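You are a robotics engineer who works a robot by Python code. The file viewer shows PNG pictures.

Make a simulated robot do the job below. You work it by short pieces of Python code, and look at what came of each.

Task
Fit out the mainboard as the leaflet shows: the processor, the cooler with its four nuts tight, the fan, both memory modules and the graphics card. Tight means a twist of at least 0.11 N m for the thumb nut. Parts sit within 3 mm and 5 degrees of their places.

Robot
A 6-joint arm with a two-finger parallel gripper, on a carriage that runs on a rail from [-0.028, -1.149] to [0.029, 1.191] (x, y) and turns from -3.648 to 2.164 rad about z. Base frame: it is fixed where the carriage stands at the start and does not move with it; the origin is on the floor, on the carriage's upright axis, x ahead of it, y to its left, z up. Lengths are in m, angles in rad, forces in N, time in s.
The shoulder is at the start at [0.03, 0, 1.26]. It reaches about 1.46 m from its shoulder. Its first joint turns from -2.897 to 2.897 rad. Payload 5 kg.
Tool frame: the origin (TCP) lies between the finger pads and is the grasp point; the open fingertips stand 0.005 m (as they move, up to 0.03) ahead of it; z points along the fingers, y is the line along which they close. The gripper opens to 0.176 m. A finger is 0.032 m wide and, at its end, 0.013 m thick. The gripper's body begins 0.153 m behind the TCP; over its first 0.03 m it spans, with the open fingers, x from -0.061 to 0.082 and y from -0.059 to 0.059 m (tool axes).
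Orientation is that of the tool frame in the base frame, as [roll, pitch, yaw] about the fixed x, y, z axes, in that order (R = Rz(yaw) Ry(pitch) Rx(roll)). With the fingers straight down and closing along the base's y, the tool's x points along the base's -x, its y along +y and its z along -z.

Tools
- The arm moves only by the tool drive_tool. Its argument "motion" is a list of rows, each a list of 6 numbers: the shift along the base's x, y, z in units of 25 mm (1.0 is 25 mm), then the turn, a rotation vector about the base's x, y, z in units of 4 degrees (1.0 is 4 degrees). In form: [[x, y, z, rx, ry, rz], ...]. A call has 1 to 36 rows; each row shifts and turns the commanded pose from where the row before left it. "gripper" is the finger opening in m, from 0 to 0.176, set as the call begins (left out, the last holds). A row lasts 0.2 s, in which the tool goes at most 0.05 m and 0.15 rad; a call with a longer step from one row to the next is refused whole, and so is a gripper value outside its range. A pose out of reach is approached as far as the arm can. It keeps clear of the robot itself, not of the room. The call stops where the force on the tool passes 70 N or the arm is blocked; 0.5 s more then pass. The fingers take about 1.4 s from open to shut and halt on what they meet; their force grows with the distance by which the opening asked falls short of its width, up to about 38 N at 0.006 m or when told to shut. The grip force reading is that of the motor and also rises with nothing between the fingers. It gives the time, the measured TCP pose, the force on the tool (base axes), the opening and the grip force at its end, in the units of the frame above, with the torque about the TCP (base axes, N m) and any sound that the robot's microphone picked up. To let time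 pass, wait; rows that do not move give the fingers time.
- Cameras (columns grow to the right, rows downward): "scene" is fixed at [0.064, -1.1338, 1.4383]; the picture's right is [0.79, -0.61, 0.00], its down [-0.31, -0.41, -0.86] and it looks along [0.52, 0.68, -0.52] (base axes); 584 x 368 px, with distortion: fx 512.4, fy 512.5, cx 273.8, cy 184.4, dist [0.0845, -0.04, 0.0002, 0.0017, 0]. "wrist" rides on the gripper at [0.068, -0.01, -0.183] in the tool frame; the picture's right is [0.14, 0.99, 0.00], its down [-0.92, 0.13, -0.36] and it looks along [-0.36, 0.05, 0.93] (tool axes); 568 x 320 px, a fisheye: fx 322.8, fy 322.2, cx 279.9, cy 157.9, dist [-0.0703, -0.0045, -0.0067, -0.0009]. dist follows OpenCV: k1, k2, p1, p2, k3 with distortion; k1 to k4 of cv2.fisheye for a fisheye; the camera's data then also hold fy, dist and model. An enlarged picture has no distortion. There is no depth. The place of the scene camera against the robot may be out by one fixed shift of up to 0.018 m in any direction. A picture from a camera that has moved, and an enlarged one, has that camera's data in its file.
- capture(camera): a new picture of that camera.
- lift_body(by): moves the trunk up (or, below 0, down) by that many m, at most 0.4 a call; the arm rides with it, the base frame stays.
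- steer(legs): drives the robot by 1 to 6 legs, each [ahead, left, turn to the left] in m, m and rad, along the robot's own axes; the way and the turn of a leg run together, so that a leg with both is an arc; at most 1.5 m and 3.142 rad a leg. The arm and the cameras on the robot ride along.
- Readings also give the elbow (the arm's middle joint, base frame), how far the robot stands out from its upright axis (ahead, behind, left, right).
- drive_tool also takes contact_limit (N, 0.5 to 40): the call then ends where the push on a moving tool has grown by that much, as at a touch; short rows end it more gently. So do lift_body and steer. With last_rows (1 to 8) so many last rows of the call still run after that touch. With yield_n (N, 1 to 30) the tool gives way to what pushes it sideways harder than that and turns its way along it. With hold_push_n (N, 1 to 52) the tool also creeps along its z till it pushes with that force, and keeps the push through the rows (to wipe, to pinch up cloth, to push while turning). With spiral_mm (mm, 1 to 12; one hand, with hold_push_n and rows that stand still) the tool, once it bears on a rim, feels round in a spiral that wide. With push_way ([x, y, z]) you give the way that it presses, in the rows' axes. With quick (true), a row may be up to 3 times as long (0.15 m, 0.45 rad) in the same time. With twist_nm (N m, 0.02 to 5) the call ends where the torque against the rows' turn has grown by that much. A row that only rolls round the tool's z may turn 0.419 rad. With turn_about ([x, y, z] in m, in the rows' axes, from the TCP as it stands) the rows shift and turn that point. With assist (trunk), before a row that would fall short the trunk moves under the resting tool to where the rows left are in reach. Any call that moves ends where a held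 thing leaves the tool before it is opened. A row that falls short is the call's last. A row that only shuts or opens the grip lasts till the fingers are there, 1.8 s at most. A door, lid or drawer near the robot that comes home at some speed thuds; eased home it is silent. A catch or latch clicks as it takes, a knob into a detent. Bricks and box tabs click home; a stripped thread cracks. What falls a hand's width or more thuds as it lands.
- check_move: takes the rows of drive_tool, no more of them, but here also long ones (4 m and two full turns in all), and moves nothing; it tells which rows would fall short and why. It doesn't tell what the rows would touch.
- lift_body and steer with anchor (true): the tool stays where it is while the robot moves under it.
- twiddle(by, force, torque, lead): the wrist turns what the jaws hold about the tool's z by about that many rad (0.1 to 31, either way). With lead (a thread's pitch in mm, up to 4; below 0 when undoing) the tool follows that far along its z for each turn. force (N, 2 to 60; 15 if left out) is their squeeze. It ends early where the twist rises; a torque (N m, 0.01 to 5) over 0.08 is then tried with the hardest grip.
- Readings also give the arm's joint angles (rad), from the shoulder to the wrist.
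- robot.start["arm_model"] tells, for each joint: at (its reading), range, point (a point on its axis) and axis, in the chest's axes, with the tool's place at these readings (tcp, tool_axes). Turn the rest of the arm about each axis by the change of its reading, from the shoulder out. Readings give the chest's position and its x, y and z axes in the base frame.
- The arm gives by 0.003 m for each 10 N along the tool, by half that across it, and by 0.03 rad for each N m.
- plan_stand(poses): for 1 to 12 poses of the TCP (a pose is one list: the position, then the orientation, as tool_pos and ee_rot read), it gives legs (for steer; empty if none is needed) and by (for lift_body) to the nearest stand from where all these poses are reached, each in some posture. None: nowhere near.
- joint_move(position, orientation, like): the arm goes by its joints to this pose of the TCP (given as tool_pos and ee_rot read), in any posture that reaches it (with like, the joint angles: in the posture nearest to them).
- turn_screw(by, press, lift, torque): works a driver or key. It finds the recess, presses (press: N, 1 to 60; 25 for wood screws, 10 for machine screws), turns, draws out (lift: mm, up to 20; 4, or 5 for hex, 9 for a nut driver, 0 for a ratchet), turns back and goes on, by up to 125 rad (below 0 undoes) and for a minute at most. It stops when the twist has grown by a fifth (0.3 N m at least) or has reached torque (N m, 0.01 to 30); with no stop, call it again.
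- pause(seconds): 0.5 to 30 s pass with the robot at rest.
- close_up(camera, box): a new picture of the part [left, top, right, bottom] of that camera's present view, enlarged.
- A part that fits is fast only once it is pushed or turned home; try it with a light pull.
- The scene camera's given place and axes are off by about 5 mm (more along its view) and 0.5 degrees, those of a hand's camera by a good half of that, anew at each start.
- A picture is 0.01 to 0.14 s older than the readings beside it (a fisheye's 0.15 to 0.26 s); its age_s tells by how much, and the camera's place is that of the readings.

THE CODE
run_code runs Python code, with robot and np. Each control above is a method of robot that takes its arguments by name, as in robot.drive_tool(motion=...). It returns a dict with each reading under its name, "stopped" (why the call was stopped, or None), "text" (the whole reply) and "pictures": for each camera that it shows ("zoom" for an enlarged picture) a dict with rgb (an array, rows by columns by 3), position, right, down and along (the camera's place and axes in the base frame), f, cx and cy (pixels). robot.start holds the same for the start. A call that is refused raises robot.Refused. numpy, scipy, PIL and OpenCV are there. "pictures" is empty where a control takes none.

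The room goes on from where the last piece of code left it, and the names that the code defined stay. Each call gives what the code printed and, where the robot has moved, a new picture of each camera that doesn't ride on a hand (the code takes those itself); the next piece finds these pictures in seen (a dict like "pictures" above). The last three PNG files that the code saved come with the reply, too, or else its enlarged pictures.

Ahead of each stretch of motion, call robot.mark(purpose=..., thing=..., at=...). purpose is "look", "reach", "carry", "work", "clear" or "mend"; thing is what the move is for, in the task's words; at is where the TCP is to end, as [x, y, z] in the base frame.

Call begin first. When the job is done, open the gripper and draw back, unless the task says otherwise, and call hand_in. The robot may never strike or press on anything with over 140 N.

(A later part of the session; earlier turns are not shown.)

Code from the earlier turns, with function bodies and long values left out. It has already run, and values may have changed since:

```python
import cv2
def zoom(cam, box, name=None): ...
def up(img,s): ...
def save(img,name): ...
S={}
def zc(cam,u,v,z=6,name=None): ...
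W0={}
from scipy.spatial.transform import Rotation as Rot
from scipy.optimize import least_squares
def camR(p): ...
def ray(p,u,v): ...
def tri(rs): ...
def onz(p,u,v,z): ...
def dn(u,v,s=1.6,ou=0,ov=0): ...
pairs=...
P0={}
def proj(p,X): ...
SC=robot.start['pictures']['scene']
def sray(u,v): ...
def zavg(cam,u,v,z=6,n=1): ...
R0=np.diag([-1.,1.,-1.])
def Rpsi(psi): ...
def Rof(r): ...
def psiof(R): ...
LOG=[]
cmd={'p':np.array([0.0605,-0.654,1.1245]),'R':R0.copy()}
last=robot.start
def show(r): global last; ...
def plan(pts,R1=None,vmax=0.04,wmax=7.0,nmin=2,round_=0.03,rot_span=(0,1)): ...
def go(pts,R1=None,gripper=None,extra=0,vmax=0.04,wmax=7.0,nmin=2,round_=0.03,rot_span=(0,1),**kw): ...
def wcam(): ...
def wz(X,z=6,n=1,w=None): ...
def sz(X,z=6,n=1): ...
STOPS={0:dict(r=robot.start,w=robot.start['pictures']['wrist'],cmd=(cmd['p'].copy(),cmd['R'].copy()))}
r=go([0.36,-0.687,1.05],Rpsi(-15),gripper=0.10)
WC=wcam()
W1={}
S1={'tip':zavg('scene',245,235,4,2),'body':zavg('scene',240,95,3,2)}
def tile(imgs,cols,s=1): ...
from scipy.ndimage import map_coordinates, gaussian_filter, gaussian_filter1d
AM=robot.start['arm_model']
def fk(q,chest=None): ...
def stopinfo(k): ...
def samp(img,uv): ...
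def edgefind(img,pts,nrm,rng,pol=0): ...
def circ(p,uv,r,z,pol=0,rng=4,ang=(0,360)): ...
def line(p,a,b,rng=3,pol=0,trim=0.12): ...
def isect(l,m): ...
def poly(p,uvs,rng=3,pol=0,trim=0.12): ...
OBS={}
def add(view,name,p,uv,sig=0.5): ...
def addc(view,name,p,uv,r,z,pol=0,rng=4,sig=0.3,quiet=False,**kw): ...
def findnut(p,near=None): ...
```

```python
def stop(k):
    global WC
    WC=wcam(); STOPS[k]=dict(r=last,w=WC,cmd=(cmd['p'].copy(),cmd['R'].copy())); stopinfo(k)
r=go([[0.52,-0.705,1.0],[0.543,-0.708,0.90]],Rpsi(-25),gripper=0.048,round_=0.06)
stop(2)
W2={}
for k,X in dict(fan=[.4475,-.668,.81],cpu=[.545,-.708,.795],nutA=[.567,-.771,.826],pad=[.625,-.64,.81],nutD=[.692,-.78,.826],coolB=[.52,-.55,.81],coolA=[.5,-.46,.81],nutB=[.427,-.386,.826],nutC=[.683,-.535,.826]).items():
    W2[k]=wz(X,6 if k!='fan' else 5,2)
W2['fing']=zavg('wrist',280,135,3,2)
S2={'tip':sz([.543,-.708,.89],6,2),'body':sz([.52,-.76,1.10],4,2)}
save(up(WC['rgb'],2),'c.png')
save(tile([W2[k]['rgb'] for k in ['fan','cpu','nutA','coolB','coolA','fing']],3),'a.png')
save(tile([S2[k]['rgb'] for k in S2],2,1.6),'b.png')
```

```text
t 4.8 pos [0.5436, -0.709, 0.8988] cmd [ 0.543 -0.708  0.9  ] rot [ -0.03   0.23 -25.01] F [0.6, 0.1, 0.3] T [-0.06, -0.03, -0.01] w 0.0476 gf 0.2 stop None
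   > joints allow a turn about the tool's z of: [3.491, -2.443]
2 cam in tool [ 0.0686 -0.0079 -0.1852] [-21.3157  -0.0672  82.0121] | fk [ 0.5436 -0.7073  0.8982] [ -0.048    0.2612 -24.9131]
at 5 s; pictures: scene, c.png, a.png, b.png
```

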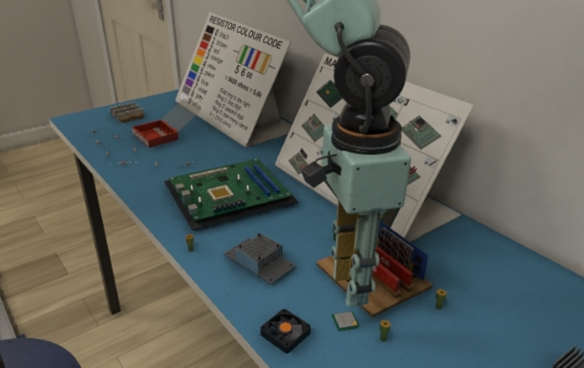

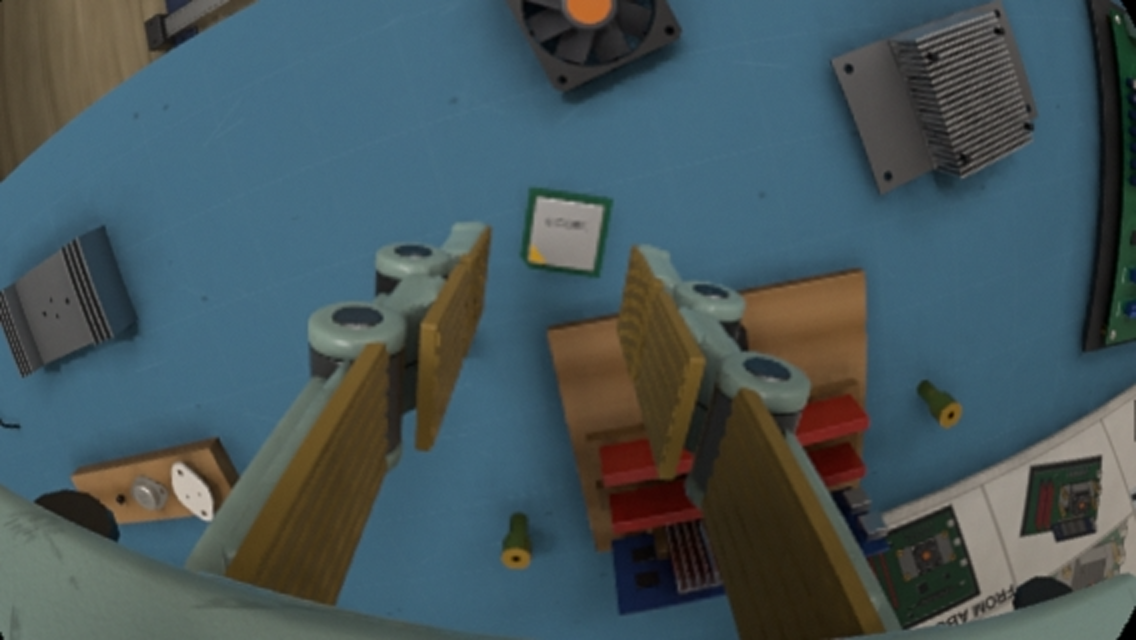

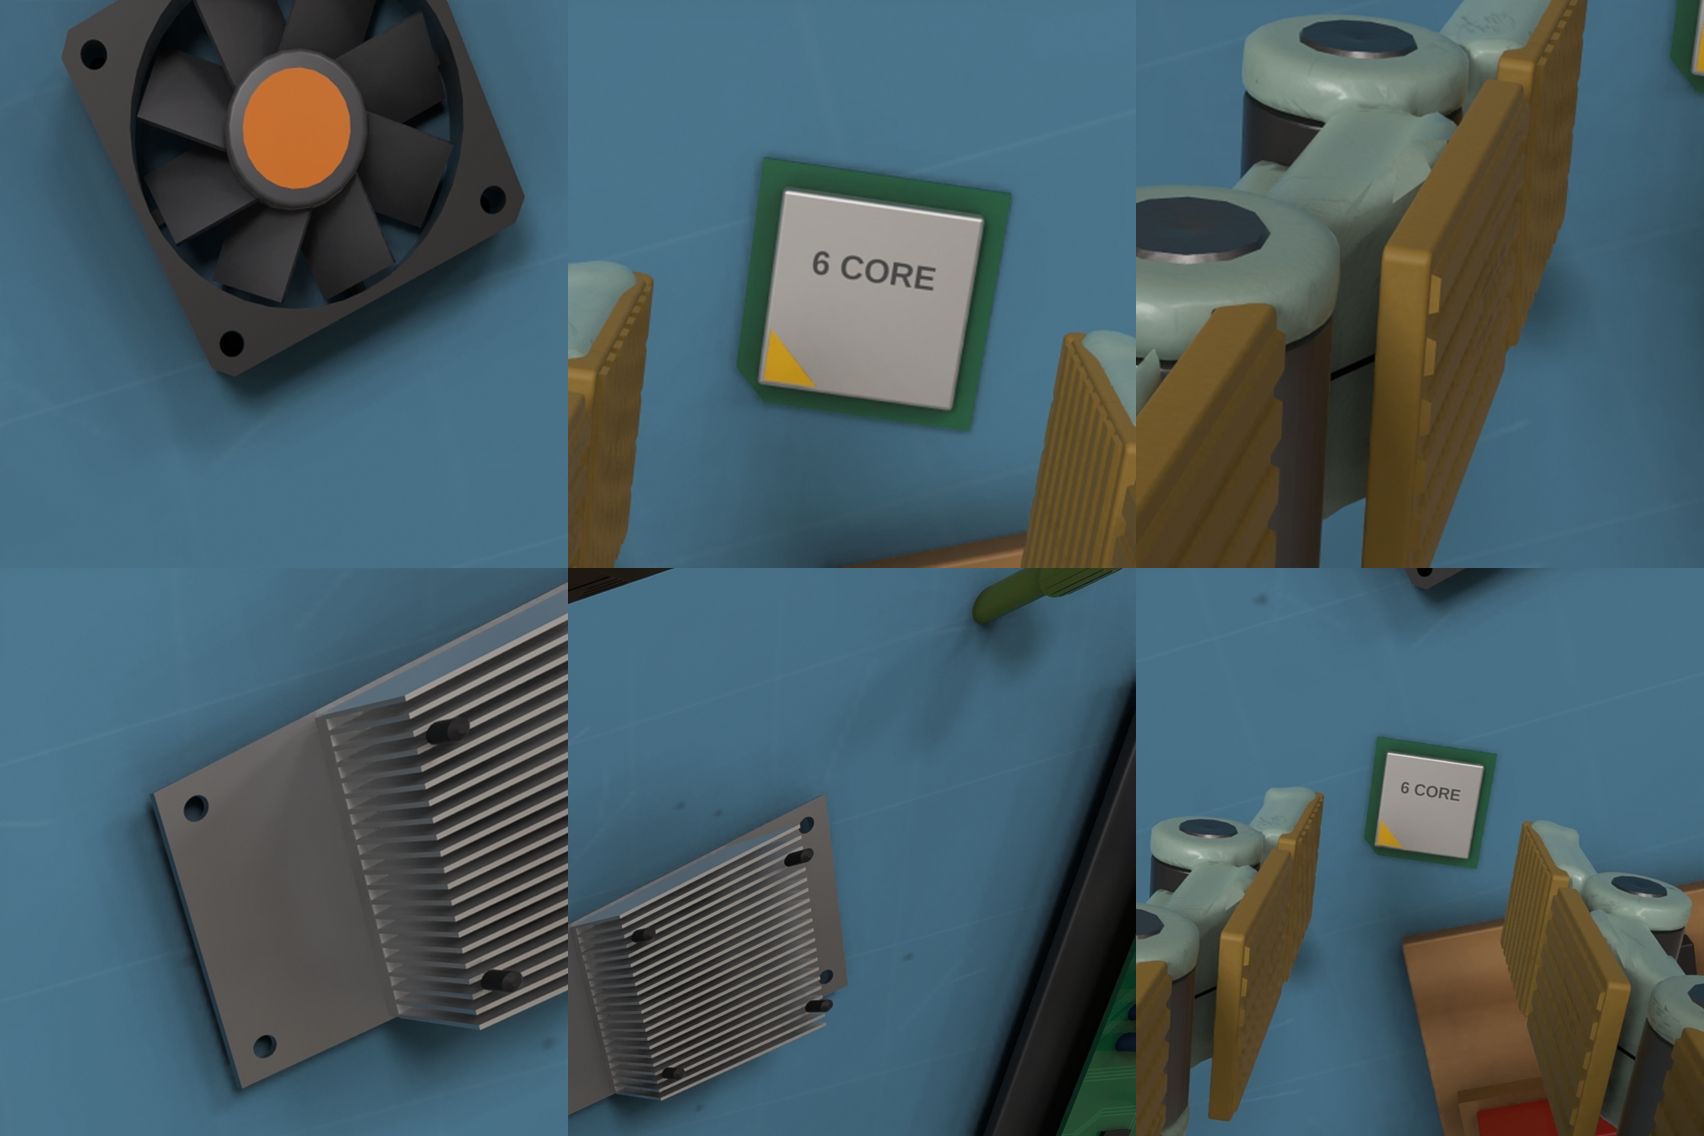

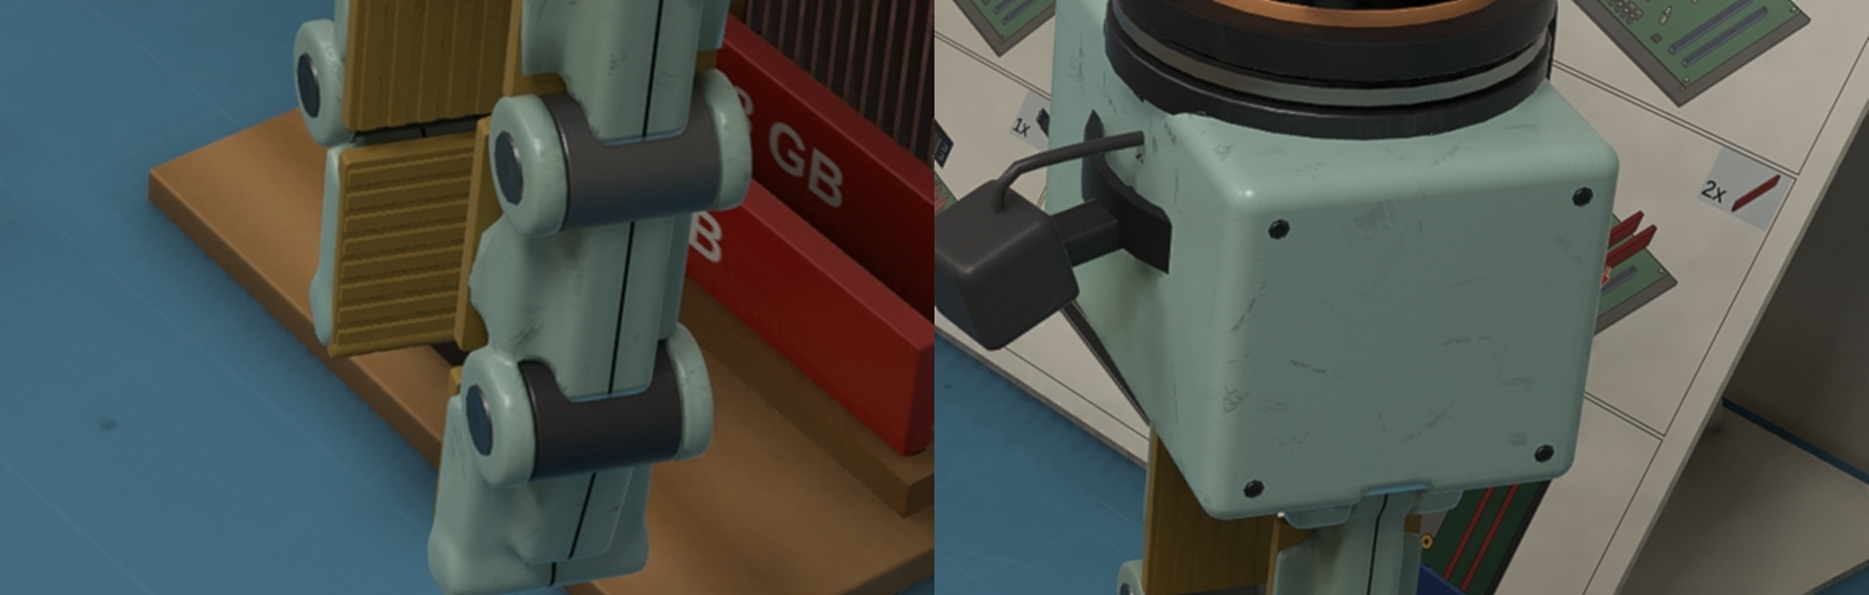

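```python
for k,uv in dict(fanB=(93,54),fanC=(231,343),fanD=(492,199)).items(): addc(2,k,W2['fan'],uv,.0022,.81,[1,0,0],2)
addc(2,'fanO',W2['fan'],(296,128),.00915,.81)
addc(2,'coolB',W2['coolB'],(196,808-568),.0025,.803,[1,0,0],2);addc(2,'coolC',W2['coolB'],(264.5,1046-568),.0025,.803,[1,0,0],2)
addc(2,'coolA',W2['coolA'],(807-568,825-568),.0025,.803,[1,0,0],2)
for k in 'CD':
    p=W2['nut'+k]; addc(2,'nut'+k,p,findnut(p),.0023,.826,1,2)
# processor: substrate corners and gold triangle in all views
def cpuobs(view,p,c1,c2,c4,tri3,tag=''):
    X=[onz(p,*c,.794) for c in(c1,c2,c4)]; c3=proj(p,X[1]+X[2]-X[0])[0]
    Q=poly(p,[c1,c2,c3,c4],2.5,[0,0,1],0.2)
    for n,q in zip('1234',Q): add(view,'cpu'+n,p,q,1.0)
    T=poly(p,tri3,2,[0,0,1],0.2)
    for n,q in zip('abc',T): add(view,'cput'+n,p,q,0.5)
    print(view,np.round(Q-[c1,c2,c3,c4],1).ravel(),np.round(T-tri3,1).ravel())
cpuobs(2,W2['cpu'],(1012-568,192),(763-568,157),(969-568,432),[(771-568,328),(763-568,380),(816-568,387)])
cpuobs(1,W1['cpu'],(1051-568,207),(916-568,169),(1005-568,324),[(903-568,259),(893.5-568,285),(922-568,293)])
cpuobs(0,W0['fan'],dn(466,525),dn(357,474),dn(402,605),[dn(325,544),dn(313,561),dn(337,572)])
cpuobs('S',S['cpu'],dn(327,245),dn(394,402),dn(531,211),[dn(556,304),dn(573,338),dn(527,345)])
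TOBS={}  # tool-fixed points seen by the scene camera at a stop
def addt(stopk,name,p,uv,sig=0.5): TOBS[(stopk,name,p['cam'])]=(np.array([(uv[0]-p['cx'])/p['f'],(uv[1]-p['cy'])/p['f']]),sig/p['f'])
def blob(p,uv,rad=11):
    g=p['rgb'][...,1].astype(np.float32);u,v=int(round(uv[0])),int(round(uv[1]))
    c=up(g[v-rad:v+rad+1,u-rad:u+rad+1],4); bg=np.percentile(c,75); m=(c<0.6*bg).astype(np.uint8)
    cs,_=cv2.findContours(m,cv2.RETR_EXTERNAL,cv2.CHAIN_APPROX_NONE); h=cv2.convexHull(max(cs,key=cv2.contourArea)); M=cv2.moments(h)
    return np.array([(M['m10']/M['m00']+.5)/4-.5+u-rad,(M['m01']/M['m00']+.5)/4-.5+v-rad])
for k,p,us in((1,S1['body'],[(1332,209),(1629,172),(1624,443),(1344,490)]),(2,S2['body'],[(1278,229),(1582,196),(1544,453),(1253,489)])):
    for i,uv in enumerate(us): addt(k,'bs%d'%i,p,blob(p,dn(*uv,ou=584)),0.4)
TC=np.array([0.0678,-0.0085,-0.1835]); RC=Rot.from_euler('xyz',[-21.27,0.02,82.1],degrees=True).as_matrix()
from scipy.sparse import lil_matrix
BA={}
def rv(x): return Rot.from_rotvec(x).as_matrix()
def ba(sig_cp=0.0004,sig_cr=0.0015,verbose=True):
    global BA
    sk=sorted(STOPS); names=sorted({n for v,n in OBS if sum(1 for vv,nn in OBS if nn==n)>=2}); tn=sorted({n for s,n,c in TOBS})
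    # unknowns: scene cam 6 | true mount 6 | stated mount 6 | tool pose per stop 6 | points | tool points
    si={k:18+6*i for i,k in enumerate(sk)}; o=18+6*len(sk); pi={n:o+3*i for i,n in enumerate(names)}; o+=3*len(names); ti={n:o+3*i for i,n in enumerate(tn)}; N=o+3*len(tn)
    x0=np.zeros(N); Rs=camR(SC); Rw=np.array([camR(STOPS[k]['w']) for k in sk]); Pw=np.array([STOPS[k]['w']['position'] for k in sk])
    Rt0=np.array([Rof(STOPS[k]['r']) for k in sk]); Pt0=np.array([STOPS[k]['r']['tool_pos'] for k in sk]); ix={k:i for i,k in enumerate(sk)}
    for n in names:
        if n in BA.get('P',{}): x0[pi[n]:pi[n]+3]=BA['P'][n]; continue
        rs=[]
        for (v,nn),(xy,s) in OBS.items():
            if nn==n:
                R,P=(Rs,SC['position']) if v=='S' else (Rw[ix[v]],Pw[ix[v]]); d=R@np.r_[xy,1]; rs.append((P,d/np.linalg.norm(d)))
        x0[pi[n]:pi[n]+3]=tri(rs)[0]
    for n in tn: x0[ti[n]:ti[n]+3]=BA.get('T',{}).get(n,[0,-0.05,-0.2] if n[0]=='b' else [0,0,0.02])
    T0=x0[o:].copy()
    ob=[(k,v) for k,v in OBS.items() if k[1] in pi]
    ov=np.array([len(sk) if k[0]=='S' else ix[k[0]] for k,v in ob]); op=np.array([pi[k[1]] for k,v in ob]); oxy=np.array([v[0] for k,v in ob]); osg=np.array([v[1] for k,v in ob])
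    tb=list(TOBS.items()); tv=np.array([ix[k[0]] for k,v in tb]); tc=np.array([len(sk) if k[2]=='scene' else ix[k[0]] for k,v in tb]); tp=np.array([ti[k[1]] for k,v in tb]); txy=np.array([v[0] for k,v in tb]); tsg=np.array([v[1] for k,v in tb])
    def unpack(x):
        d=x[18:18+6*len(sk)].reshape(-1,6); Pt=Pt0+d[:,:3]; Rt=Rot.from_rotvec(d[:,3:]).as_matrix()@Rt0
        Pc=np.vstack([Pt+Rt@(TC+x[6:9]),SC['position']+x[:3]]); Rc=np.concatenate([Rt@rv(x[9:12])@RC,(rv(x[3:6])@Rs)[None]]); return d,Pt,Rt,Pc,Rc
    def res(x,parts=False):
        d,Pt,Rt,Pc,Rc=unpack(x)
        X=x[op[:,None]+np.arange(3)]; c=np.einsum('nji,nj->ni',Rc[ov],X-Pc[ov]); r1=(c[:,:2]/c[:,2:]-oxy)/osg[:,None]
        X=Pt[tv]+np.einsum('nij,nj->ni',Rt[tv],x[tp[:,None]+np.arange(3)]); c=np.einsum('nji,nj->ni',Rc[tc],X-Pc[tc]); r2=(c[:,:2]/c[:,2:]-txy)/tsg[:,None]
        e1=Pt+Rt@(TC+x[12:15])-Pw; e2=Rot.from_matrix(Rt@rv(x[15:18])@RC@Rw.transpose(0,2,1)).as_rotvec()
        if parts: return r1,r2,e1,e2
        rob=lambda r:(np.sign(r)*np.sqrt(2*4*(np.sqrt(1+r*r/4)-1))).ravel()
        return np.concatenate([rob(r1),rob(r2),e1.ravel()/sig_cp,e2.ravel()/sig_cr,d[:,:3].ravel()/0.0007,d[:,3:].ravel()/0.002,x[:3]/0.012,x[3:6]/0.008,(x[6:9]-x[12:15])/0.002,(x[9:12]-x[15:18])/0.004,(x[o:]-T0)/0.3])
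    f=least_squares(res,x0,method='lm' if False else 'trf',x_scale=1e-3,max_nfev=40); x=f.x
    cov=np.linalg.inv(f.jac.T@f.jac); sd=np.sqrt(np.diag(cov)); d,Pt,Rt,Pc,Rc=unpack(x); r1,r2,e1,e2=res(x,True)
    BA=dict(P={n:x[pi[n]:pi[n]+3] for n in names},sd={n:sd[pi[n]:pi[n]+3] for n in names},T={n:x[ti[n]:ti[n]+3] for n in tn},cam={**{k:(Pc[ix[k]],Rc[ix[k]]) for k in sk},'S':(Pc[-1],Rc[-1])},tool={k:(Pt[ix[k]],Rt[ix[k]]) for k in sk},
       mount=(TC+x[6:9],rv(x[9:12])@RC),stated=(TC+x[12:15],rv(x[15:18])@RC),x=x,cost=f.cost,ev=-f.cost-0.5*np.linalg.slogdet(f.jac.T@f.jac)[1]-3*len(sk)*np.log(sig_cp*sig_cr))
    if verbose:
        print('cost %.1f n %d ev %.1f'%(f.cost,2*(len(ob)+len(tb)),BA['ev']),'scene',np.round(x[:6]*1e3,1),'mount err',np.round((x[6:12]-x[12:18])*1e3,2),'sd',np.round(sd[6:12]*1e3,2))
        print('  outl',[(k,np.round(r,1)) for (k,v),r in zip(ob,r1) if np.abs(r).max()>2.5],[(k,np.round(r,1)) for (k,v),r in zip(tb,r2) if np.abs(r).max()>2.5])
    if verbose>1:
        for k in sk: print('  ',k,'tool-read',np.round(d[ix[k]]*1e3,2),'cam-read',np.round(np.r_[e1[ix[k]],e2[ix[k]]]*1e3,2),'tool-cmd',np.round((Pt[ix[k]]-STOPS[k]['cmd'][0])*1e3,2))
for a,b in((5e-5,1e-4),(2e-4,5e-4),(7e-4,2e-3)):
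    ba(a,b,2); P=BA['P']; print(np.linalg.norm(P['fanA']-P['fanB']),np.linalg.norm(P['fanC']-P['fanB']),np.linalg.norm(P['coolA']-P['coolB']),np.linalg.norm(P['screw1']-P['screw2']),np.linalg.norm(P['screw1']-P['screw4']))
for n in P: print(n,P[n],BA['sd'][n])
print(BA['T'])
```

```text
2 fanB shift [0.3 0.2] r 2.20 e 0.03
2 fanC shift [0.5 0.4] r 2.18 e 0.05
2 fanD shift [0.6 0.5] r 2.20 e 0.04
2 fanO shift [0.1 0.5] r 9.15 e 0.08
2 coolB shift [-0.3  0.1] r 2.64 e 0.03
2 coolC shift [0.  0.2] r 2.64 e 0.04
2 coolA shift [-1.  -0.2] r 2.58 e 0.04
2 nutC shift [-0.2  0.1] r 2.33 e 0.02
2 nutD shift [-0.2  0.1] r 2.39 e 0.06
2 [ 0.5  0.9  0.2 -0.8  0.2 -2.7  0.6 -1.1] [-0.7 -0.1  0.2 -1.3  0.2 -0.7]
1 [ 0.5 -0.3 -0.8 -2.1 -2.1 -0.4 -0.7  1.5] [-0.7  0.6 -0.3 -1.7  0.  -0.6]
0 [ 0.7 -0.1 -0.6 -1.7 -1.4 -0.9 -0.6  1.5] [ 0.1  1.4 -0.9  1.7  3.   3.9]
S [-2.  -0.9 -0.5  2.8  1.4  3.5 -0.3 -0.2] [-0.5  1.1 -1.5  1.1 -0.1  0.5]
cost 480.4 n 170 ev -1343.2 scene [ 8.6 14.  -3.8 -5.5 -5.2  7. ] mount err [ 3.38  5.26  3.1   7.68 -0.52 -7.12] sd [1.83 1.69 2.   1.56 1.3  1.92]
  outl [((1, 'nutC'), array([-0.9, -3.2])), ((1, 'nutD'), array([ 4.6, -0.1])), ((2, 'nutC'), array([0.7, 5.8])), ((0, 'cputb'), array([-0.1, -2.5])), ((0, 'cputc'), array([-7.4, -7.8])), (('S', 'cputa'), array([-37.2,  43.2])), (('S', 'cputc'), array([ 36.5, -49.5]))] []
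   0 tool-read [ 0.92 -0.39 -1.63  0.69  1.68  0.3 ] cam-read [ 0.08 -0.07  0.1  -0.13 -0.36 -0.14] tool-cmd [ 0.22 -0.49 -1.03]
   1 tool-read [-0.21  0.42  0.09  0.62 -0.54 -1.69] cam-read [-0.21  0.2  -0.14  0.26  0.51  0.25] tool-cmd [-1.21  1.12 -0.41]
   2 tool-read [-0.54  0.29  1.54 -1.85 -0.58  1.39] cam-read [ 0.13 -0.13  0.03 -0.08 -0.19 -0.1 ] tool-cmd [ 0.06 -0.71  0.34]
0.05021732412967246 0.05026999760943831 0.11221113021131926 0.18238608544001447 0.21834567162140434
cost 386.2 n 170 ev -1255.8 scene [10.7  9.9 -2.6 -1.2 -3.3  2.5] mount err [-0.65  0.69  0.11  3.15  1.06 -2.66] sd [1.87 1.87 2.02 2.31 1.42 2.17]
  outl [((1, 'cputa'), array([0.4, 2.5])), ((0, 'cputb'), array([ 0.3, -3.3])), ((0, 'cputc'), array([-7. , -8.7])), (('S', 'cputa'), array([-37.8,  42.1])), (('S', 'cputc'), array([ 36.2, -49.5]))] []
   0 tool-read [ 0.92 -0.41 -1.36  0.53  1.07  0.36] cam-read [-0.04 -0.06  0.33 -0.3  -0.97 -0.08] tool-cmd [ 0.22 -0.51 -0.76]
   1 tool-read [-0.19  0.42 -0.13  0.04 -0.01 -1.07] cam-read [-0.1   0.26 -0.33 -0.32  1.06  0.88] tool-cmd [-1.19  1.12 -0.63]
   2 tool-read [-0.54  0.31  1.5  -0.98 -0.72  0.72] cam-read [ 0.12 -0.23 -0.    0.78 -0.32 -0.76] tool-cmd [ 0.06 -0.69  0.3 ]
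0.05003601667284273 0.05008594321318939 0.11195826726146217 0.18171931352373336 0.21825024813238056
cost 365.2 n 170 ev -1245.4 scene [10.1  8.5 -3.6  1.9 -2.5  1.5] mount err [-0.31  0.21 -0.1   0.2   2.31 -1.44] sd [1.93 2.01 2.05 3.02 1.84 2.53]
  outl [((1, 'cputa'), array([0.4, 2.7])), ((0, 'cputb'), array([ 0.6, -3.8])), ((0, 'cputc'), array([-6.8, -9. ])), (('S', 'cputa'), array([-38.1,  41.3])), (('S', 'cputc'), array([ 36. , -49.8]))] []
   0 tool-read [ 0.45 -0.25 -0.67  0.08  0.25  0.58] cam-read [-0.65  0.16  0.98 -0.75 -1.6   0.25] tool-cmd [-0.25 -0.35 -0.07]
   1 tool-read [ 0.05  0.32 -0.22 -0.44  0.33 -1.08] cam-read [ 0.22  0.25 -0.4  -0.75  1.58  0.99] tool-cmd [-0.95  1.02 -0.72]
   2 tool-read [-0.4   0.11  0.89  0.18 -0.59  0.5 ] cam-read [ 0.3  -0.62 -0.57  2.02 -0.02 -0.88] tool-cmd [ 0.2  -0.89 -0.31]
0.05009395984374625 0.05010987815311798 0.11222817007072809 0.18231603885736392 0.21816240563825523
coolA [ 0.4842 -0.4446  0.8051] [0.0024 0.0025 0.0023]
coolB [ 0.5033 -0.5552  0.8055] [0.0022 0.0023 0.0022]
coolC [ 0.5587 -0.5456  0.8054] [0.0023 0.0024 0.0022]
cpu1 [ 0.5369 -0.6798  0.7995] [0.0021 0.0022 0.0022]
cpu2 [ 0.5208 -0.7142  0.799 ] [0.002  0.0021 0.0022]
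cpu3 [ 0.5552 -0.7306  0.7994] [0.002  0.0021 0.0022]
cpu4 [ 0.5711 -0.6963  0.8002] [0.0021 0.0022 0.0022]
cputa [ 0.5449 -0.7206  0.8052] [0.002  0.0021 0.0022]
cputb [ 0.5526 -0.7243  0.8033] [0.002  0.0021 0.0022]
cputc [ 0.5563 -0.7169  0.8028] [0.002  0.0021 0.0022]
fanA [ 0.4204 -0.6457  0.8137] [0.002  0.0022 0.0022]
fanB [ 0.4294 -0.695   0.8138] [0.002  0.0021 0.0022]
fanC [ 0.4787 -0.6861  0.8139] [0.002  0.0021 0.0022]
fanD [ 0.4698 -0.6368  0.8137] [0.0021 0.0022 0.0022]
fanO [ 0.4496 -0.6659  0.8134] [0.002  0.0022 0.0022]
nutA [ 0.5665 -0.7687  0.8334] [0.002  0.002  0.0022]
nutB [ 0.4352 -0.3822  0.8321] [0.0024 0.0026 0.0023]
nutC [ 0.6885 -0.5308  0.8324] [0.0024 0.0024 0.0023]
nutD [ 0.6947 -0.7771  0.8336] [0.0021 0.0021 0.0022]
screw1 [ 0.4861 -0.318   0.821 ] [0.0026 0.0028 0.0025]
screw2 [ 0.5243 -0.1398  0.8206] [0.003  0.0033 0.0028]
screw3 [ 0.7371 -0.1841  0.8203] [0.0039 0.0043 0.0035]
screw4 [ 0.6998 -0.3619  0.8199] [0.003  0.003  0.0028]
{'bs0': array([ 0.0308, -0.0602, -0.2279]), 'bs1': array([-0.0313, -0.06  , -0.2279]), 'bs2': array([-0.0311, -0.0606, -0.1692]), 'bs3': array([ 0.0308, -0.0608, -0.1693])}
at 5 s; pictures: none, as the robot has not moved
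```

```python
OBS[('S','cputa')],OBS[('S','cputc')]=OBS[('S','cputc')],OBS[('S','cputa')]
for n in 'abc': OBS.pop((0,'cput'+n))
import inspect
_ba=ba
ba(7e-4,2e-3,2)
def fixed(p,k):
    q=dict(p); Pc,Rc=BA['cam']['S' if p.get('cam','scene')=='scene' else k]; q['position']=Pc; q['right'],q['down'],q['along']=Rc.T; return q
def intool(p,k):
    q=fixed(p,k); Pt,Rt=BA['tool'][k]; Rc=Rt.T@camR(q); q['position']=Rt.T@(q['position']-Pt); q['right'],q['down'],q['along']=Rc.T; return q
def crop(p,u0,v0,w,h,s):
    q=dict(p); M=np.array([[1/s,0,u0],[0,1/s,v0]]); q['rgb']=cv2.warpAffine(p['rgb'],M,(int(w*s),int(h*s)),flags=cv2.INTER_CUBIC|cv2.WARP_INVERSE_MAP)
    q['f']=p['f']*s;q['cx']=(p['cx']-u0)*s;q['cy']=(p['cy']-v0)*s; return q
def cropat(p,X,w,s,h=None):
    h=h or w; u,v=proj(p,X)[0]; return crop(p,u-w/2,v-h/2,w,h,s)
def draw(p,polys,col=(255,0,255),img=None,gamma=1.0):
    im=(255*(p['rgb']/255.)**gamma).astype(np.uint8) if img is None else img
    for P in polys:
        uv=proj(p,np.array(P,float))
        if len(uv)==1: cv2.drawMarker(im,tuple(int(round(t)) for t in uv[0]),col,cv2.MARKER_CROSS,9,1)
        else: cv2.polylines(im,[np.round(uv*16).astype(np.int32)],len(uv)>2,col,1,cv2.LINE_AA,4)
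    return im
def pads(w,zt,h=0.038,hw=0.0155): return [[(hw,s*w/2,zt),(-hw,s*w/2,zt),(-hw,s*w/2,zt-h),(hw,s*w/2,zt-h)] for s in(1,-1)]
W2['fr']=zavg('wrist',325,150,6,3);W2['fl']=zavg('wrist',235,140,6,3)
ims=[];Q=[]
for p,X in((W2['fl'],[0,-.024,.014]),(W2['fr'],[0,.024,.014]),(S2['tip'],[0,.024,.01])):
    q=cropat(intool(p,2),X,240,2.5,400);Q.append(q); ims.append(draw(q,pads(.048,.028),gamma=0.7))
save(tile(ims,3),'a.png')
```

```text
cost 15.5 n 164 ev -897.5 scene [10.3  9.  -3.1  1.2 -1.8  1.3] mount err [-0.3   0.28 -0.09  0.83  2.63 -1.39] sd [1.93 2.01 2.05 3.03 1.84 2.55]
  outl [] []
   0 tool-read [ 0.44 -0.26 -0.72  0.22 -0.11  1.  ] cam-read [-0.72  0.11  0.9  -0.66 -1.94  0.67] tool-cmd [-0.26 -0.36 -0.12]
   1 tool-read [ 0.11  0.38 -0.16 -0.35  0.57 -1.29] cam-read [ 0.32  0.32 -0.31 -0.7   1.86  0.77] tool-cmd [-0.89  1.08 -0.66]
   2 tool-read [-0.46  0.06  0.88  0.08 -0.41  0.29] cam-read [ 0.28 -0.64 -0.58  1.88  0.2  -1.08] tool-cmd [ 0.14 -0.94 -0.32]
at 5 s; pictures: a.png
```

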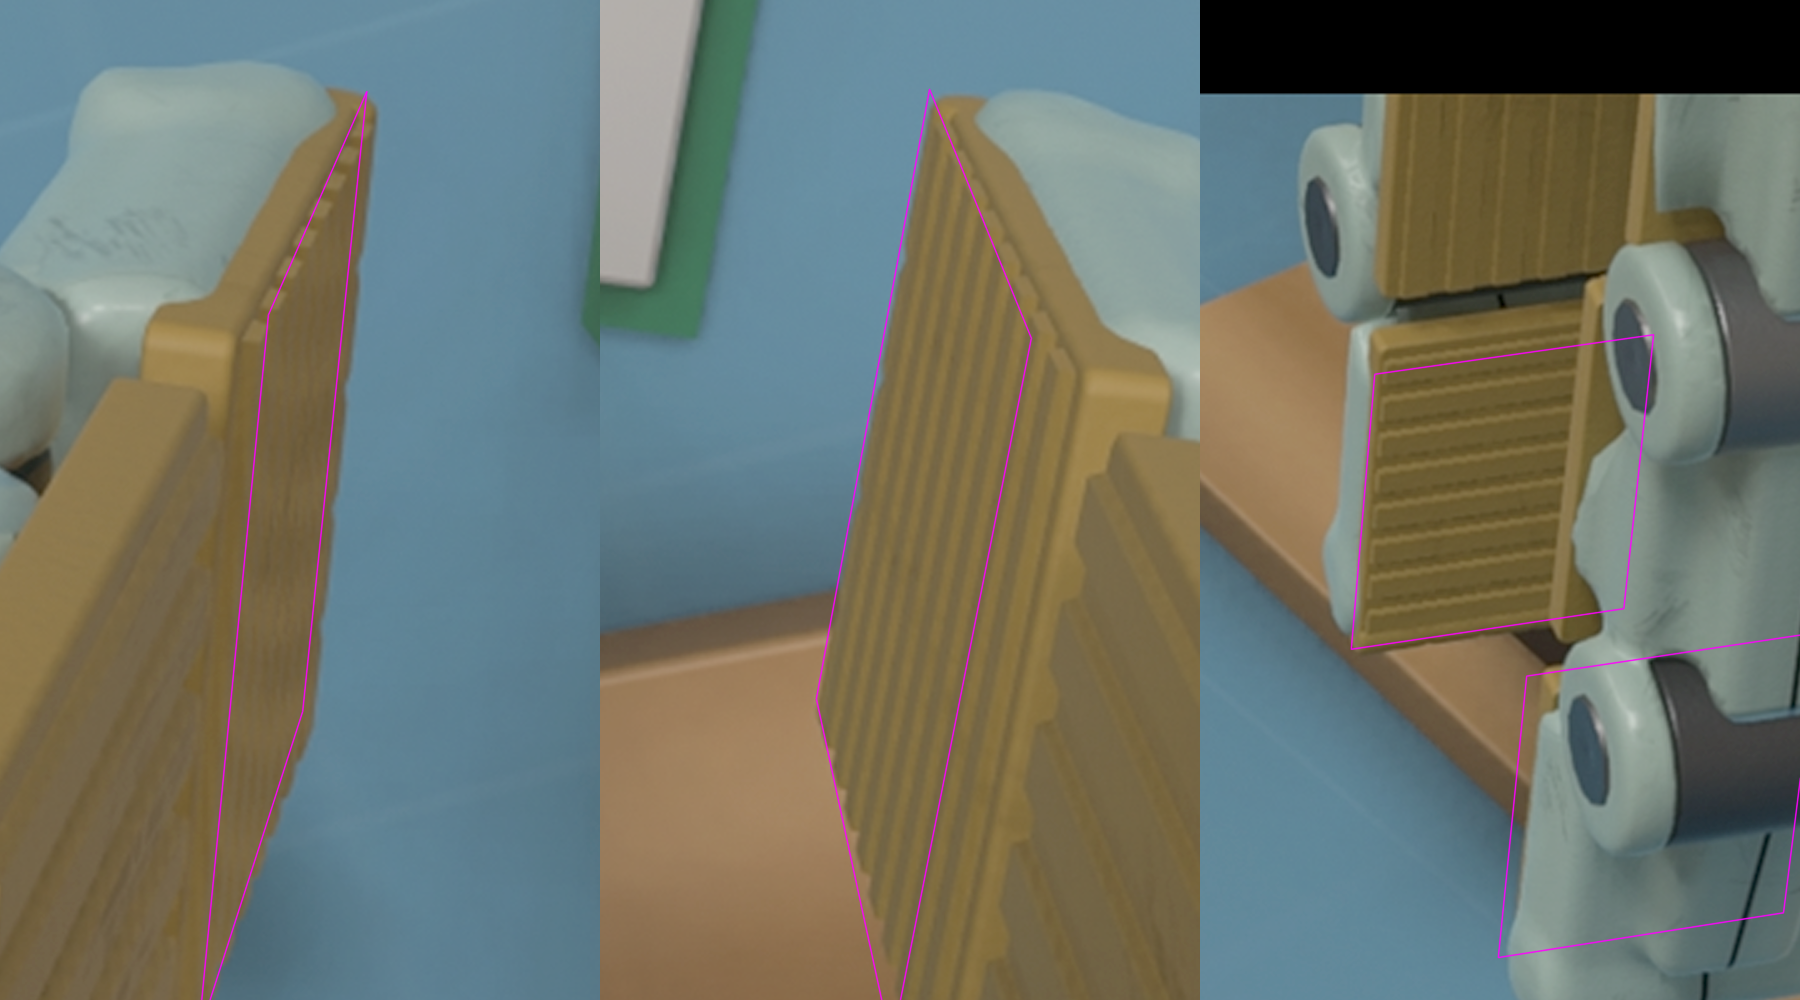

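```python
for k,p,uv in((1,W1['fl'],(921-568,1337-1136)),(1,W1['fr'],(1375-1136,1328-1136)),(2,W2['cpu'],(653-568,273)),(2,W2['cpu'],(1064-568,332))):
    o,d=ray(intool(p,k),*uv); print(k,o+d*(0.0153-o[0])/d[0])
P=BA['P']
for n in P:
    if n.startswith('cpu'): print(n,P[n])
S['socket']=zavg('scene',220,192,6,4); S['cpu2']=zavg('scene',346,320,6,4)
qa=cropat(fixed(S['cpu2'],0),(P['cpu1']+P['cpu3'])/2,190,5,150)
qb=crop(fixed(S['socket'],0),200,120,190,150,5)
save(tile([draw(qa,[],gamma=.7),draw(qb,[],gamma=.7)],2),'a.png')
```

```text
1 [ 0.0153 -0.0502  0.0243]
1 [0.0153 0.0506 0.0244]
2 [ 0.0153 -0.0236  0.0289]
2 [0.0153 0.0242 0.0277]
cpu1 [ 0.5367 -0.6799  0.7995]
cpu2 [ 0.5206 -0.7143  0.799 ]
cpu3 [ 0.5549 -0.7307  0.7994]
cpu4 [ 0.5709 -0.6964  0.8002]
cputa [ 0.5451 -0.7209  0.8034]
cputb [ 0.5524 -0.7244  0.8031]
cputc [ 0.5561 -0.717   0.8029]
at 5 s; pictures: a.png
```

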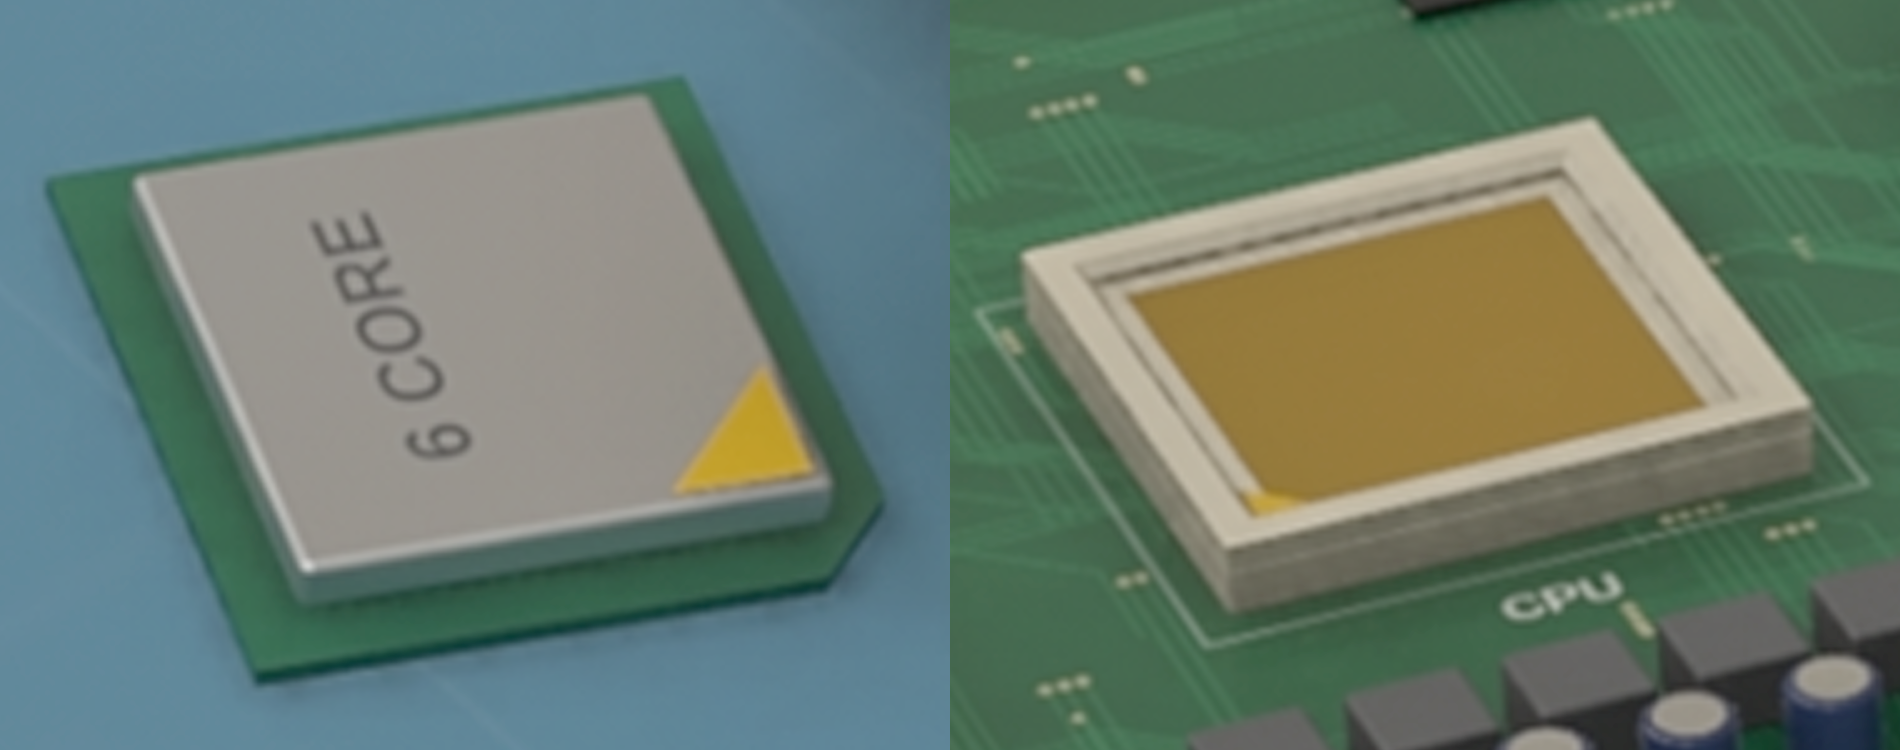

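```python
def rect_from(p,uvs,z,rng=2.5,pol=0,trim=0.2):
    Q=poly(p,uvs,rng,pol,trim); X=np.array([onz(p,*q,z) for q in Q]); E=np.roll(X,-1,0)-X
    print('centre',X.mean(0),'len',np.round(np.linalg.norm(E,axis=1)*1e3,2),'ang',np.round(np.degrees(np.arctan2(E[:,1],E[:,0])),2)); return X
p=fixed(W2['cpu'],2)
Xp=rect_from(p,proj(p,[P['cpu%d'%i] for i in(1,2,3,4)]),0.7999,pol=[0,0,1])
Xl=rect_from(p,[(984-568,216),(785-568,190),(758-568,383),(952-568,411)],0.8028,pol=[-1,0,0])
GOFF=np.array([0,0.0003,0])
Rg=Rpsi(-25.5); cpuC=(Xp.mean(0)+Xl.mean(0))/2
tgt=np.r_[cpuC[:2],0.8005+0.0282]-Rg@GOFF; print(tgt)
robot.mark(purpose='reach',thing='processor',at=tgt.tolist())
r=go(tgt+[0,0.0003,0.011],Rg,gripper=0.0355,vmax=0.02)
stop(3)
FEAT={'fanA':(.00218,[1,0,0]),'fanB':(.00218,[1,0,0]),'fanC':(.00218,[1,0,0]),'fanD':(.00218,[1,0,0]),'fanO':(.0091,[-1,0,0]),
      'coolA':(.0026,[1,0,0]),'coolB':(.0026,[1,0,0]),'coolC':(.0026,[1,0,0]),**{'nut'+k:(.0023,[1,0,0]) for k in 'ABCD'}}
def guess(k):
    r=STOPS[k]['r'];w=STOPS[k]['w']; ts,Rs_=BA['stated']; R1=Rof(r);R2=camR(w)@Rs_.T
    Rt=Rot.from_matrix([R1,R2]).mean().as_matrix(); Pt=(np.array(r['tool_pos'])+w['position']-Rt@ts)/2
    BA['tool'][k]=(Pt,Rt); BA['cam'][k]=(Pt+Rt@BA['mount'][0],Rt@BA['mount'][1])
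def findcirc(p,X,r,pol,search=0.003):
    c=proj(p,X)[0]; a=np.linspace(0,2*np.pi,32,endpoint=False); E=proj(p,X+r*np.stack([np.cos(a),np.sin(a),0*a],1))-c
    n=E/np.linalg.norm(E,axis=1)[:,None]; R=int(search/r*np.linalg.norm(E,axis=1).max())+1
    g=np.stack(np.meshgrid(np.arange(-R,R+1),np.arange(-R,R+1)),-1).reshape(-1,1,2)+c
    d=(samp(p['rgb'],g+E+1.8*n)-samp(p['rgb'],g+E-1.8*n))@np.array(pol,float)
    sc=np.percentile(d,30,axis=1)+0.3*d.mean(1); i=sc.argmax(); return g[i,0],np.percentile(d[i],30)
def autoobs(k,names=None):
    guess(k); w=fixed(STOPS[k]['w'],k); got=[]; pics=[]
    for n in names or FEAT:
        if n not in BA['P']: continue
        r,pol=FEAT[n]; X=BA['P'][n]; u,v=proj(w,X)[0]
        if not(8<u<560 and 6<v<314): continue
        p=None
        for q in pics:
            uv=proj(q,X)[0]; m=40+r*q['f']/np.linalg.norm(X-q['position'])*1.5
            if m<uv[0]<q['rgb'].shape[1]-m and m<uv[1]<q['rgb'].shape[0]-m: p=q
        if p is None:
            try: p=fixed(zavg('wrist',u,v,6),k); pics.append(p)
            except robot.Refused: continue
        uv,s=findcirc(p,X,r,pol)
        if s<12: continue
        c,rr,e=circ(p,uv,r,X[2],pol,2)
        if abs(rr/r-1)<0.12 and e<0.15: add(k,n,p,c,0.3); got.append(n)
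    print('seen',got)
def bodyobs(k):
    Pt,Rt=BA['tool'][k]; sc=fixed(SC,k); got=[]
    for pre,sg in(('bs',1),('bt',-1)):
        X=np.array([Pt+Rt@(BA['T']['bs%d'%i]*[1,sg,1]) for i in range(4)]); d=sc['position']-X.mean(0); d/=np.linalg.norm(d)
        if d@Rt@[0,-sg,0]<0.3: continue
        u,v=proj(sc,X.mean(0))[0]; p=fixed(zavg('scene',u,v,5),k)
        for i in range(4):
            uv=proj(p,X[i])[0]
            try:
                c=blob(p,blob(p,uv,15),12)
                if np.linalg.norm(c-uv)<9: addt(k,pre+str(i),p,c,0.4); got.append(pre+str(i)); BA['T'].setdefault(pre+str(i),BA['T']['bs%d'%i]*[1,sg,1])
            except Exception as e: pass
    print('body',got)
autoobs(3); bodyobs(3)
W3={'cpu':wz(cpuC,6,2)}; p=fixed(W3['cpu'],3)
ba(7e-4,2e-3,2); P=BA['P']; p=fixed(W3['cpu'],3)
cpuobs(3,p,*proj(p,[P['cpu1'],P['cpu2'],P['cpu4']]),proj(p,[P['cputa'],P['cputb'],P['cputc']]))
ba(7e-4,2e-3,2); P=BA['P']; p=fixed(W3['cpu'],3)
zl=np.mean([P['cput'+c][2] for c in 'abc']); print('lid z',zl,'tool',BA['tool'][3][0],psiof(BA['tool'][3][1]))
Xp=rect_from(p,proj(p,[P['cpu%d'%i] for i in(1,2,3,4)]),zl-0.0032,pol=[0,0,1])
save(tile([p['rgb'],sz(cpuC+[0,0,.01])['rgb']],2),'a.png')
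```

```text
centre [ 0.5457 -0.7053  0.7999] len [37.9  37.99 37.87 37.99] ang [-115.35  -25.48   64.65  154.49]
centre [ 0.5458 -0.7054  0.8028] len [30.29 30.23 30.4  30.18] ang [-115.34  -25.6    64.75  154.61]
[ 0.5456 -0.7056  0.8287]
t 6.2 pos [0.5478, -0.7048, 0.8402] cmd [ 0.5456 -0.7053  0.8397] rot [ -0.21  -0.11 -25.53] F [-0.1, -0.1, 0.3] T [0.05, 0.01, -0.02] w 0.0356 gf 0.1 stop None
   > joints allow a turn about the tool's z of: [3.491, -2.443]
3 cam in tool [ 0.0679 -0.0107 -0.1831] [-21.2903   0.1239  82.0411] | fk [ 0.5466 -0.7059  0.8384] [ -0.0924  -0.0424 -25.5061]
seen ['fanC', 'coolB', 'coolC', 'nutC']
body ['bs0', 'bs1', 'bs2', 'bs3']
cost 29.4 n 180 ev -933.5 scene [ 9.8  8.6 -4.5  3.8 -2.4  0.9] mount err [-0.37  0.38 -0.12 -1.99  2.81 -1.24] sd [1.91 1.95 2.03 2.71 1.65 2.45]
  outl [] []
   0 tool-read [ 0.47 -0.04 -0.58 -0.38 -0.17  0.89] cam-read [-0.78 -0.17  0.87 -0.62 -2.08  0.76] tool-cmd [-0.23 -0.14  0.02]
   1 tool-read [ 0.17  0.7  -0.18 -0.51  1.33 -1.39] cam-read [ 0.29  0.1  -0.47 -0.27  2.36  0.87] tool-cmd [-0.83  1.4  -0.68]
   2 tool-read [-0.33  0.92  0.95 -0.84  1.75  0.15] cam-read [ 0.47 -0.12 -0.56  1.5   2.01 -1.03] tool-cmd [ 0.27 -0.08 -0.25]
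   3 tool-read [-0.37 -1.35 -0.17  1.49 -3.16  0.38] cam-read [ 0.05 -0.09  0.17  0.53 -2.34 -0.28] tool-cmd [ 1.8  -0.85  0.33]
3 [-1.1 -0.2 -0.  -0.6  0.9 -1.2 -1.6 -1.1] [ 0.1 -1.3 -0.6  0.4 -0.4 -0. ]
cost 32.3 n 194 ev -942.6 scene [ 9.8  8.6 -4.6  3.8 -2.4  0.9] mount err [-0.36  0.42 -0.12 -1.87  2.83 -1.26] sd [1.91 1.95 2.03 2.7  1.65 2.45]
  outl [] []
   0 tool-read [ 0.46 -0.03 -0.59 -0.31 -0.16  0.85] cam-read [-0.79 -0.17  0.86 -0.56 -2.08  0.72] tool-cmd [-0.24 -0.13  0.01]
   1 tool-read [ 0.17  0.69 -0.2  -0.43  1.32 -1.44] cam-read [ 0.28  0.09 -0.48 -0.2   2.35  0.82] tool-cmd [-0.83  1.39 -0.7 ]
   2 tool-read [-0.34  0.92  0.95 -0.87  1.8   0.1 ] cam-read [ 0.47 -0.11 -0.56  1.46  2.07 -1.07] tool-cmd [ 0.26 -0.08 -0.25]
   3 tool-read [-0.36 -1.35 -0.16  1.38 -3.17  0.51] cam-read [ 0.07 -0.07  0.18  0.41 -2.34 -0.15] tool-cmd [ 1.81 -0.84  0.34]
lid z 0.8029021433521044 tool [ 0.5474 -0.7061  0.84  ] [ -0.0562  -0.2441 -25.5017]
centre [ 0.5457 -0.7041  0.7997] len [37.79 38.03 37.58 38.02] ang [-115.37  -25.44   64.66  154.24]
at 6 s; pictures: scene, a.png
```

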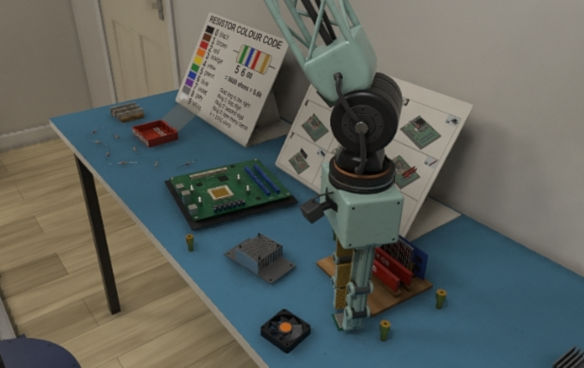

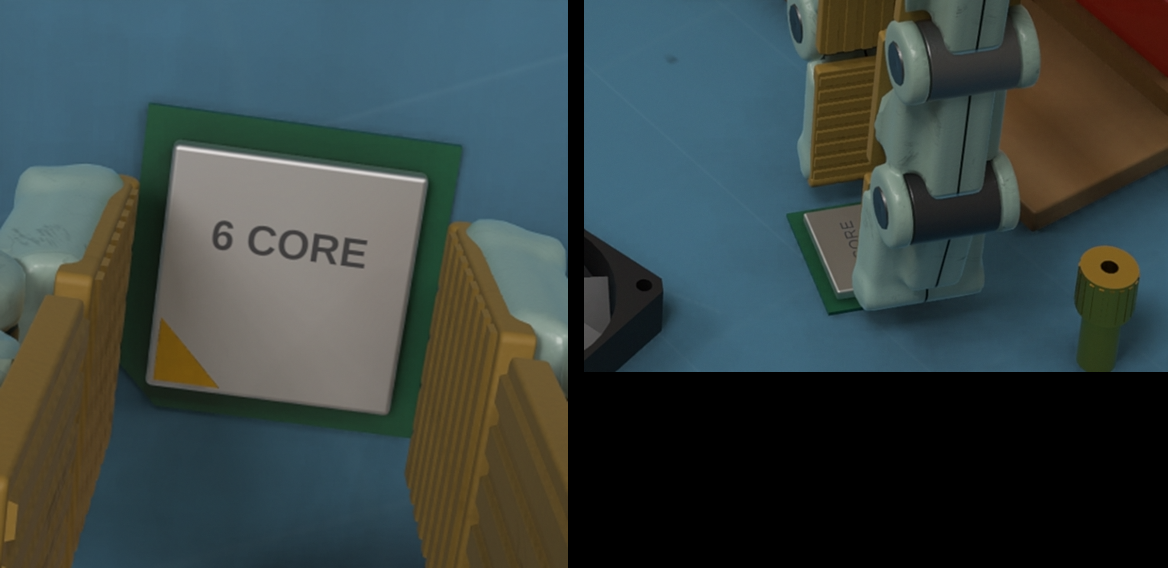

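```python
def tip(k,off=(0,0.0003,0.0282)):
    Pt,Rt=BA['tool'][k]; return Pt+Rt@np.array(off)
d=np.r_[Xp.mean(0)[:2],zl-0.0025]-tip(3); print(d)
r=go([cmd['p']+d*[1,1,0.45],cmd['p']+d],vmax=0.004,round_=0.003,contact_limit=4)
def cpufit(k):
    global W3
    guess(k); P=BA['P']; W3={'cpu':wz((P['cpu1']+P['cpu3'])/2,6,2)}; p=fixed(W3['cpu'],k)
    T=poly(p,poly(p,proj(p,[P['cputa'],P['cputb'],P['cputc']]),6,[0,0,1],0.3),2,[0,0,1],0.2)
    for n,q in zip('abc',T): add(k,'cput'+n,p,q,0.5)
stop(4); autoobs(4); bodyobs(4); ba(7e-4,2e-3,0); cpufit(4); ba(7e-4,2e-3,2); P=BA['P']
print('tip',tip(4),psiof(BA['tool'][4][1]),'cpu',np.mean([P['cpu%d'%i] for i in(1,2,3,4)],0),'lid',np.mean([P['cput'+c][2] for c in 'abc']))
save(tile([W3['cpu']['rgb'],sz(cpuC+[0,0,.01])['rgb']],2),'a.png')
```

```text
[-0.002   0.0019 -0.0114]
t 7.8 pos [0.5446, -0.7027, 0.8292] cmd [ 0.5437 -0.7034  0.8283] rot [ -0.21  -0.11 -25.53] F [0.0, -0.6, -0.2] T [-0.01, -0.02, 0.0] w 0.0367 gf 2.8 stop stopped in row 5: the force on the tool changed by as much as was asked; the commanded pose now lies on the row's line, as far along as the tool got
   > joints allow a turn about the tool's z of: [3.491, -2.443]
   > stopped in row 5: the force on the tool changed by as much as was asked; the commanded pose now lies on the row's line, as far along as the tool got
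4 cam in tool [ 0.0696 -0.0086 -0.1832] [-21.2968   0.1415  82.0507] | fk [ 0.5447 -0.7026  0.8283] [ -0.0386  -0.0713 -25.4885]
seen ['fanC', 'fanD', 'coolB', 'coolC', 'nutC']
body ['bs0', 'bs1', 'bs2', 'bs3']
cost 223.7 n 218 ev -1154.3 scene [10.   8.4 -5.7  5.7 -2.4  1.1] mount err [-0.52  0.46 -0.1  -3.22  2.98 -1.56] sd [1.89 1.91 2.02 2.54 1.55 2.4 ]
  outl [((4, 'fanC'), array([-1.8, -5.5])), ((4, 'nutC'), array([-0.5,  3. ])), ((4, 'cputa'), array([ 6.6, 15. ])), ((4, 'cputb'), array([ 8.5, -2.5])), ((4, 'cputc'), array([53.4,  2.2]))] []
   0 tool-read [ 0.68 -0.12 -0.51 -0.45 -0.24  0.44] cam-read [-0.96 -0.15  0.86 -0.32 -2.22  0.42] tool-cmd [-0.02 -0.22  0.09]
   1 tool-read [ 0.27  0.71 -0.14 -0.64  1.8  -1.93] cam-read [ 0.12  0.32 -0.48 -0.05  2.66  0.43] tool-cmd [-0.73  1.41 -0.64]
   2 tool-read [-0.39  1.07  0.88 -0.49  2.27 -0.42] cam-read [ 0.21  0.21 -0.67  2.15  2.31 -1.48] tool-cmd [ 0.21  0.07 -0.32]
   3 tool-read [-0.42 -1.09 -0.26  2.01 -3.12 -0.04] cam-read [-0.29  0.31  0.02  1.35 -2.52 -0.59] tool-cmd [ 1.75 -0.59  0.24]
   4 tool-read [-0.16 -0.24  0.04 -0.76 -1.01  1.99] cam-read [ 0.91 -1.06  0.29 -1.67 -0.21  1.61] tool-cmd [0.78 0.49 0.98]
tip [ 0.5446 -0.7028  0.801 ] [ -0.2201  -0.1853 -25.4164] cpu [ 0.5457 -0.7033  0.7993] lid 0.8029575087800395
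at 8 s; pictures: scene, a.png
```

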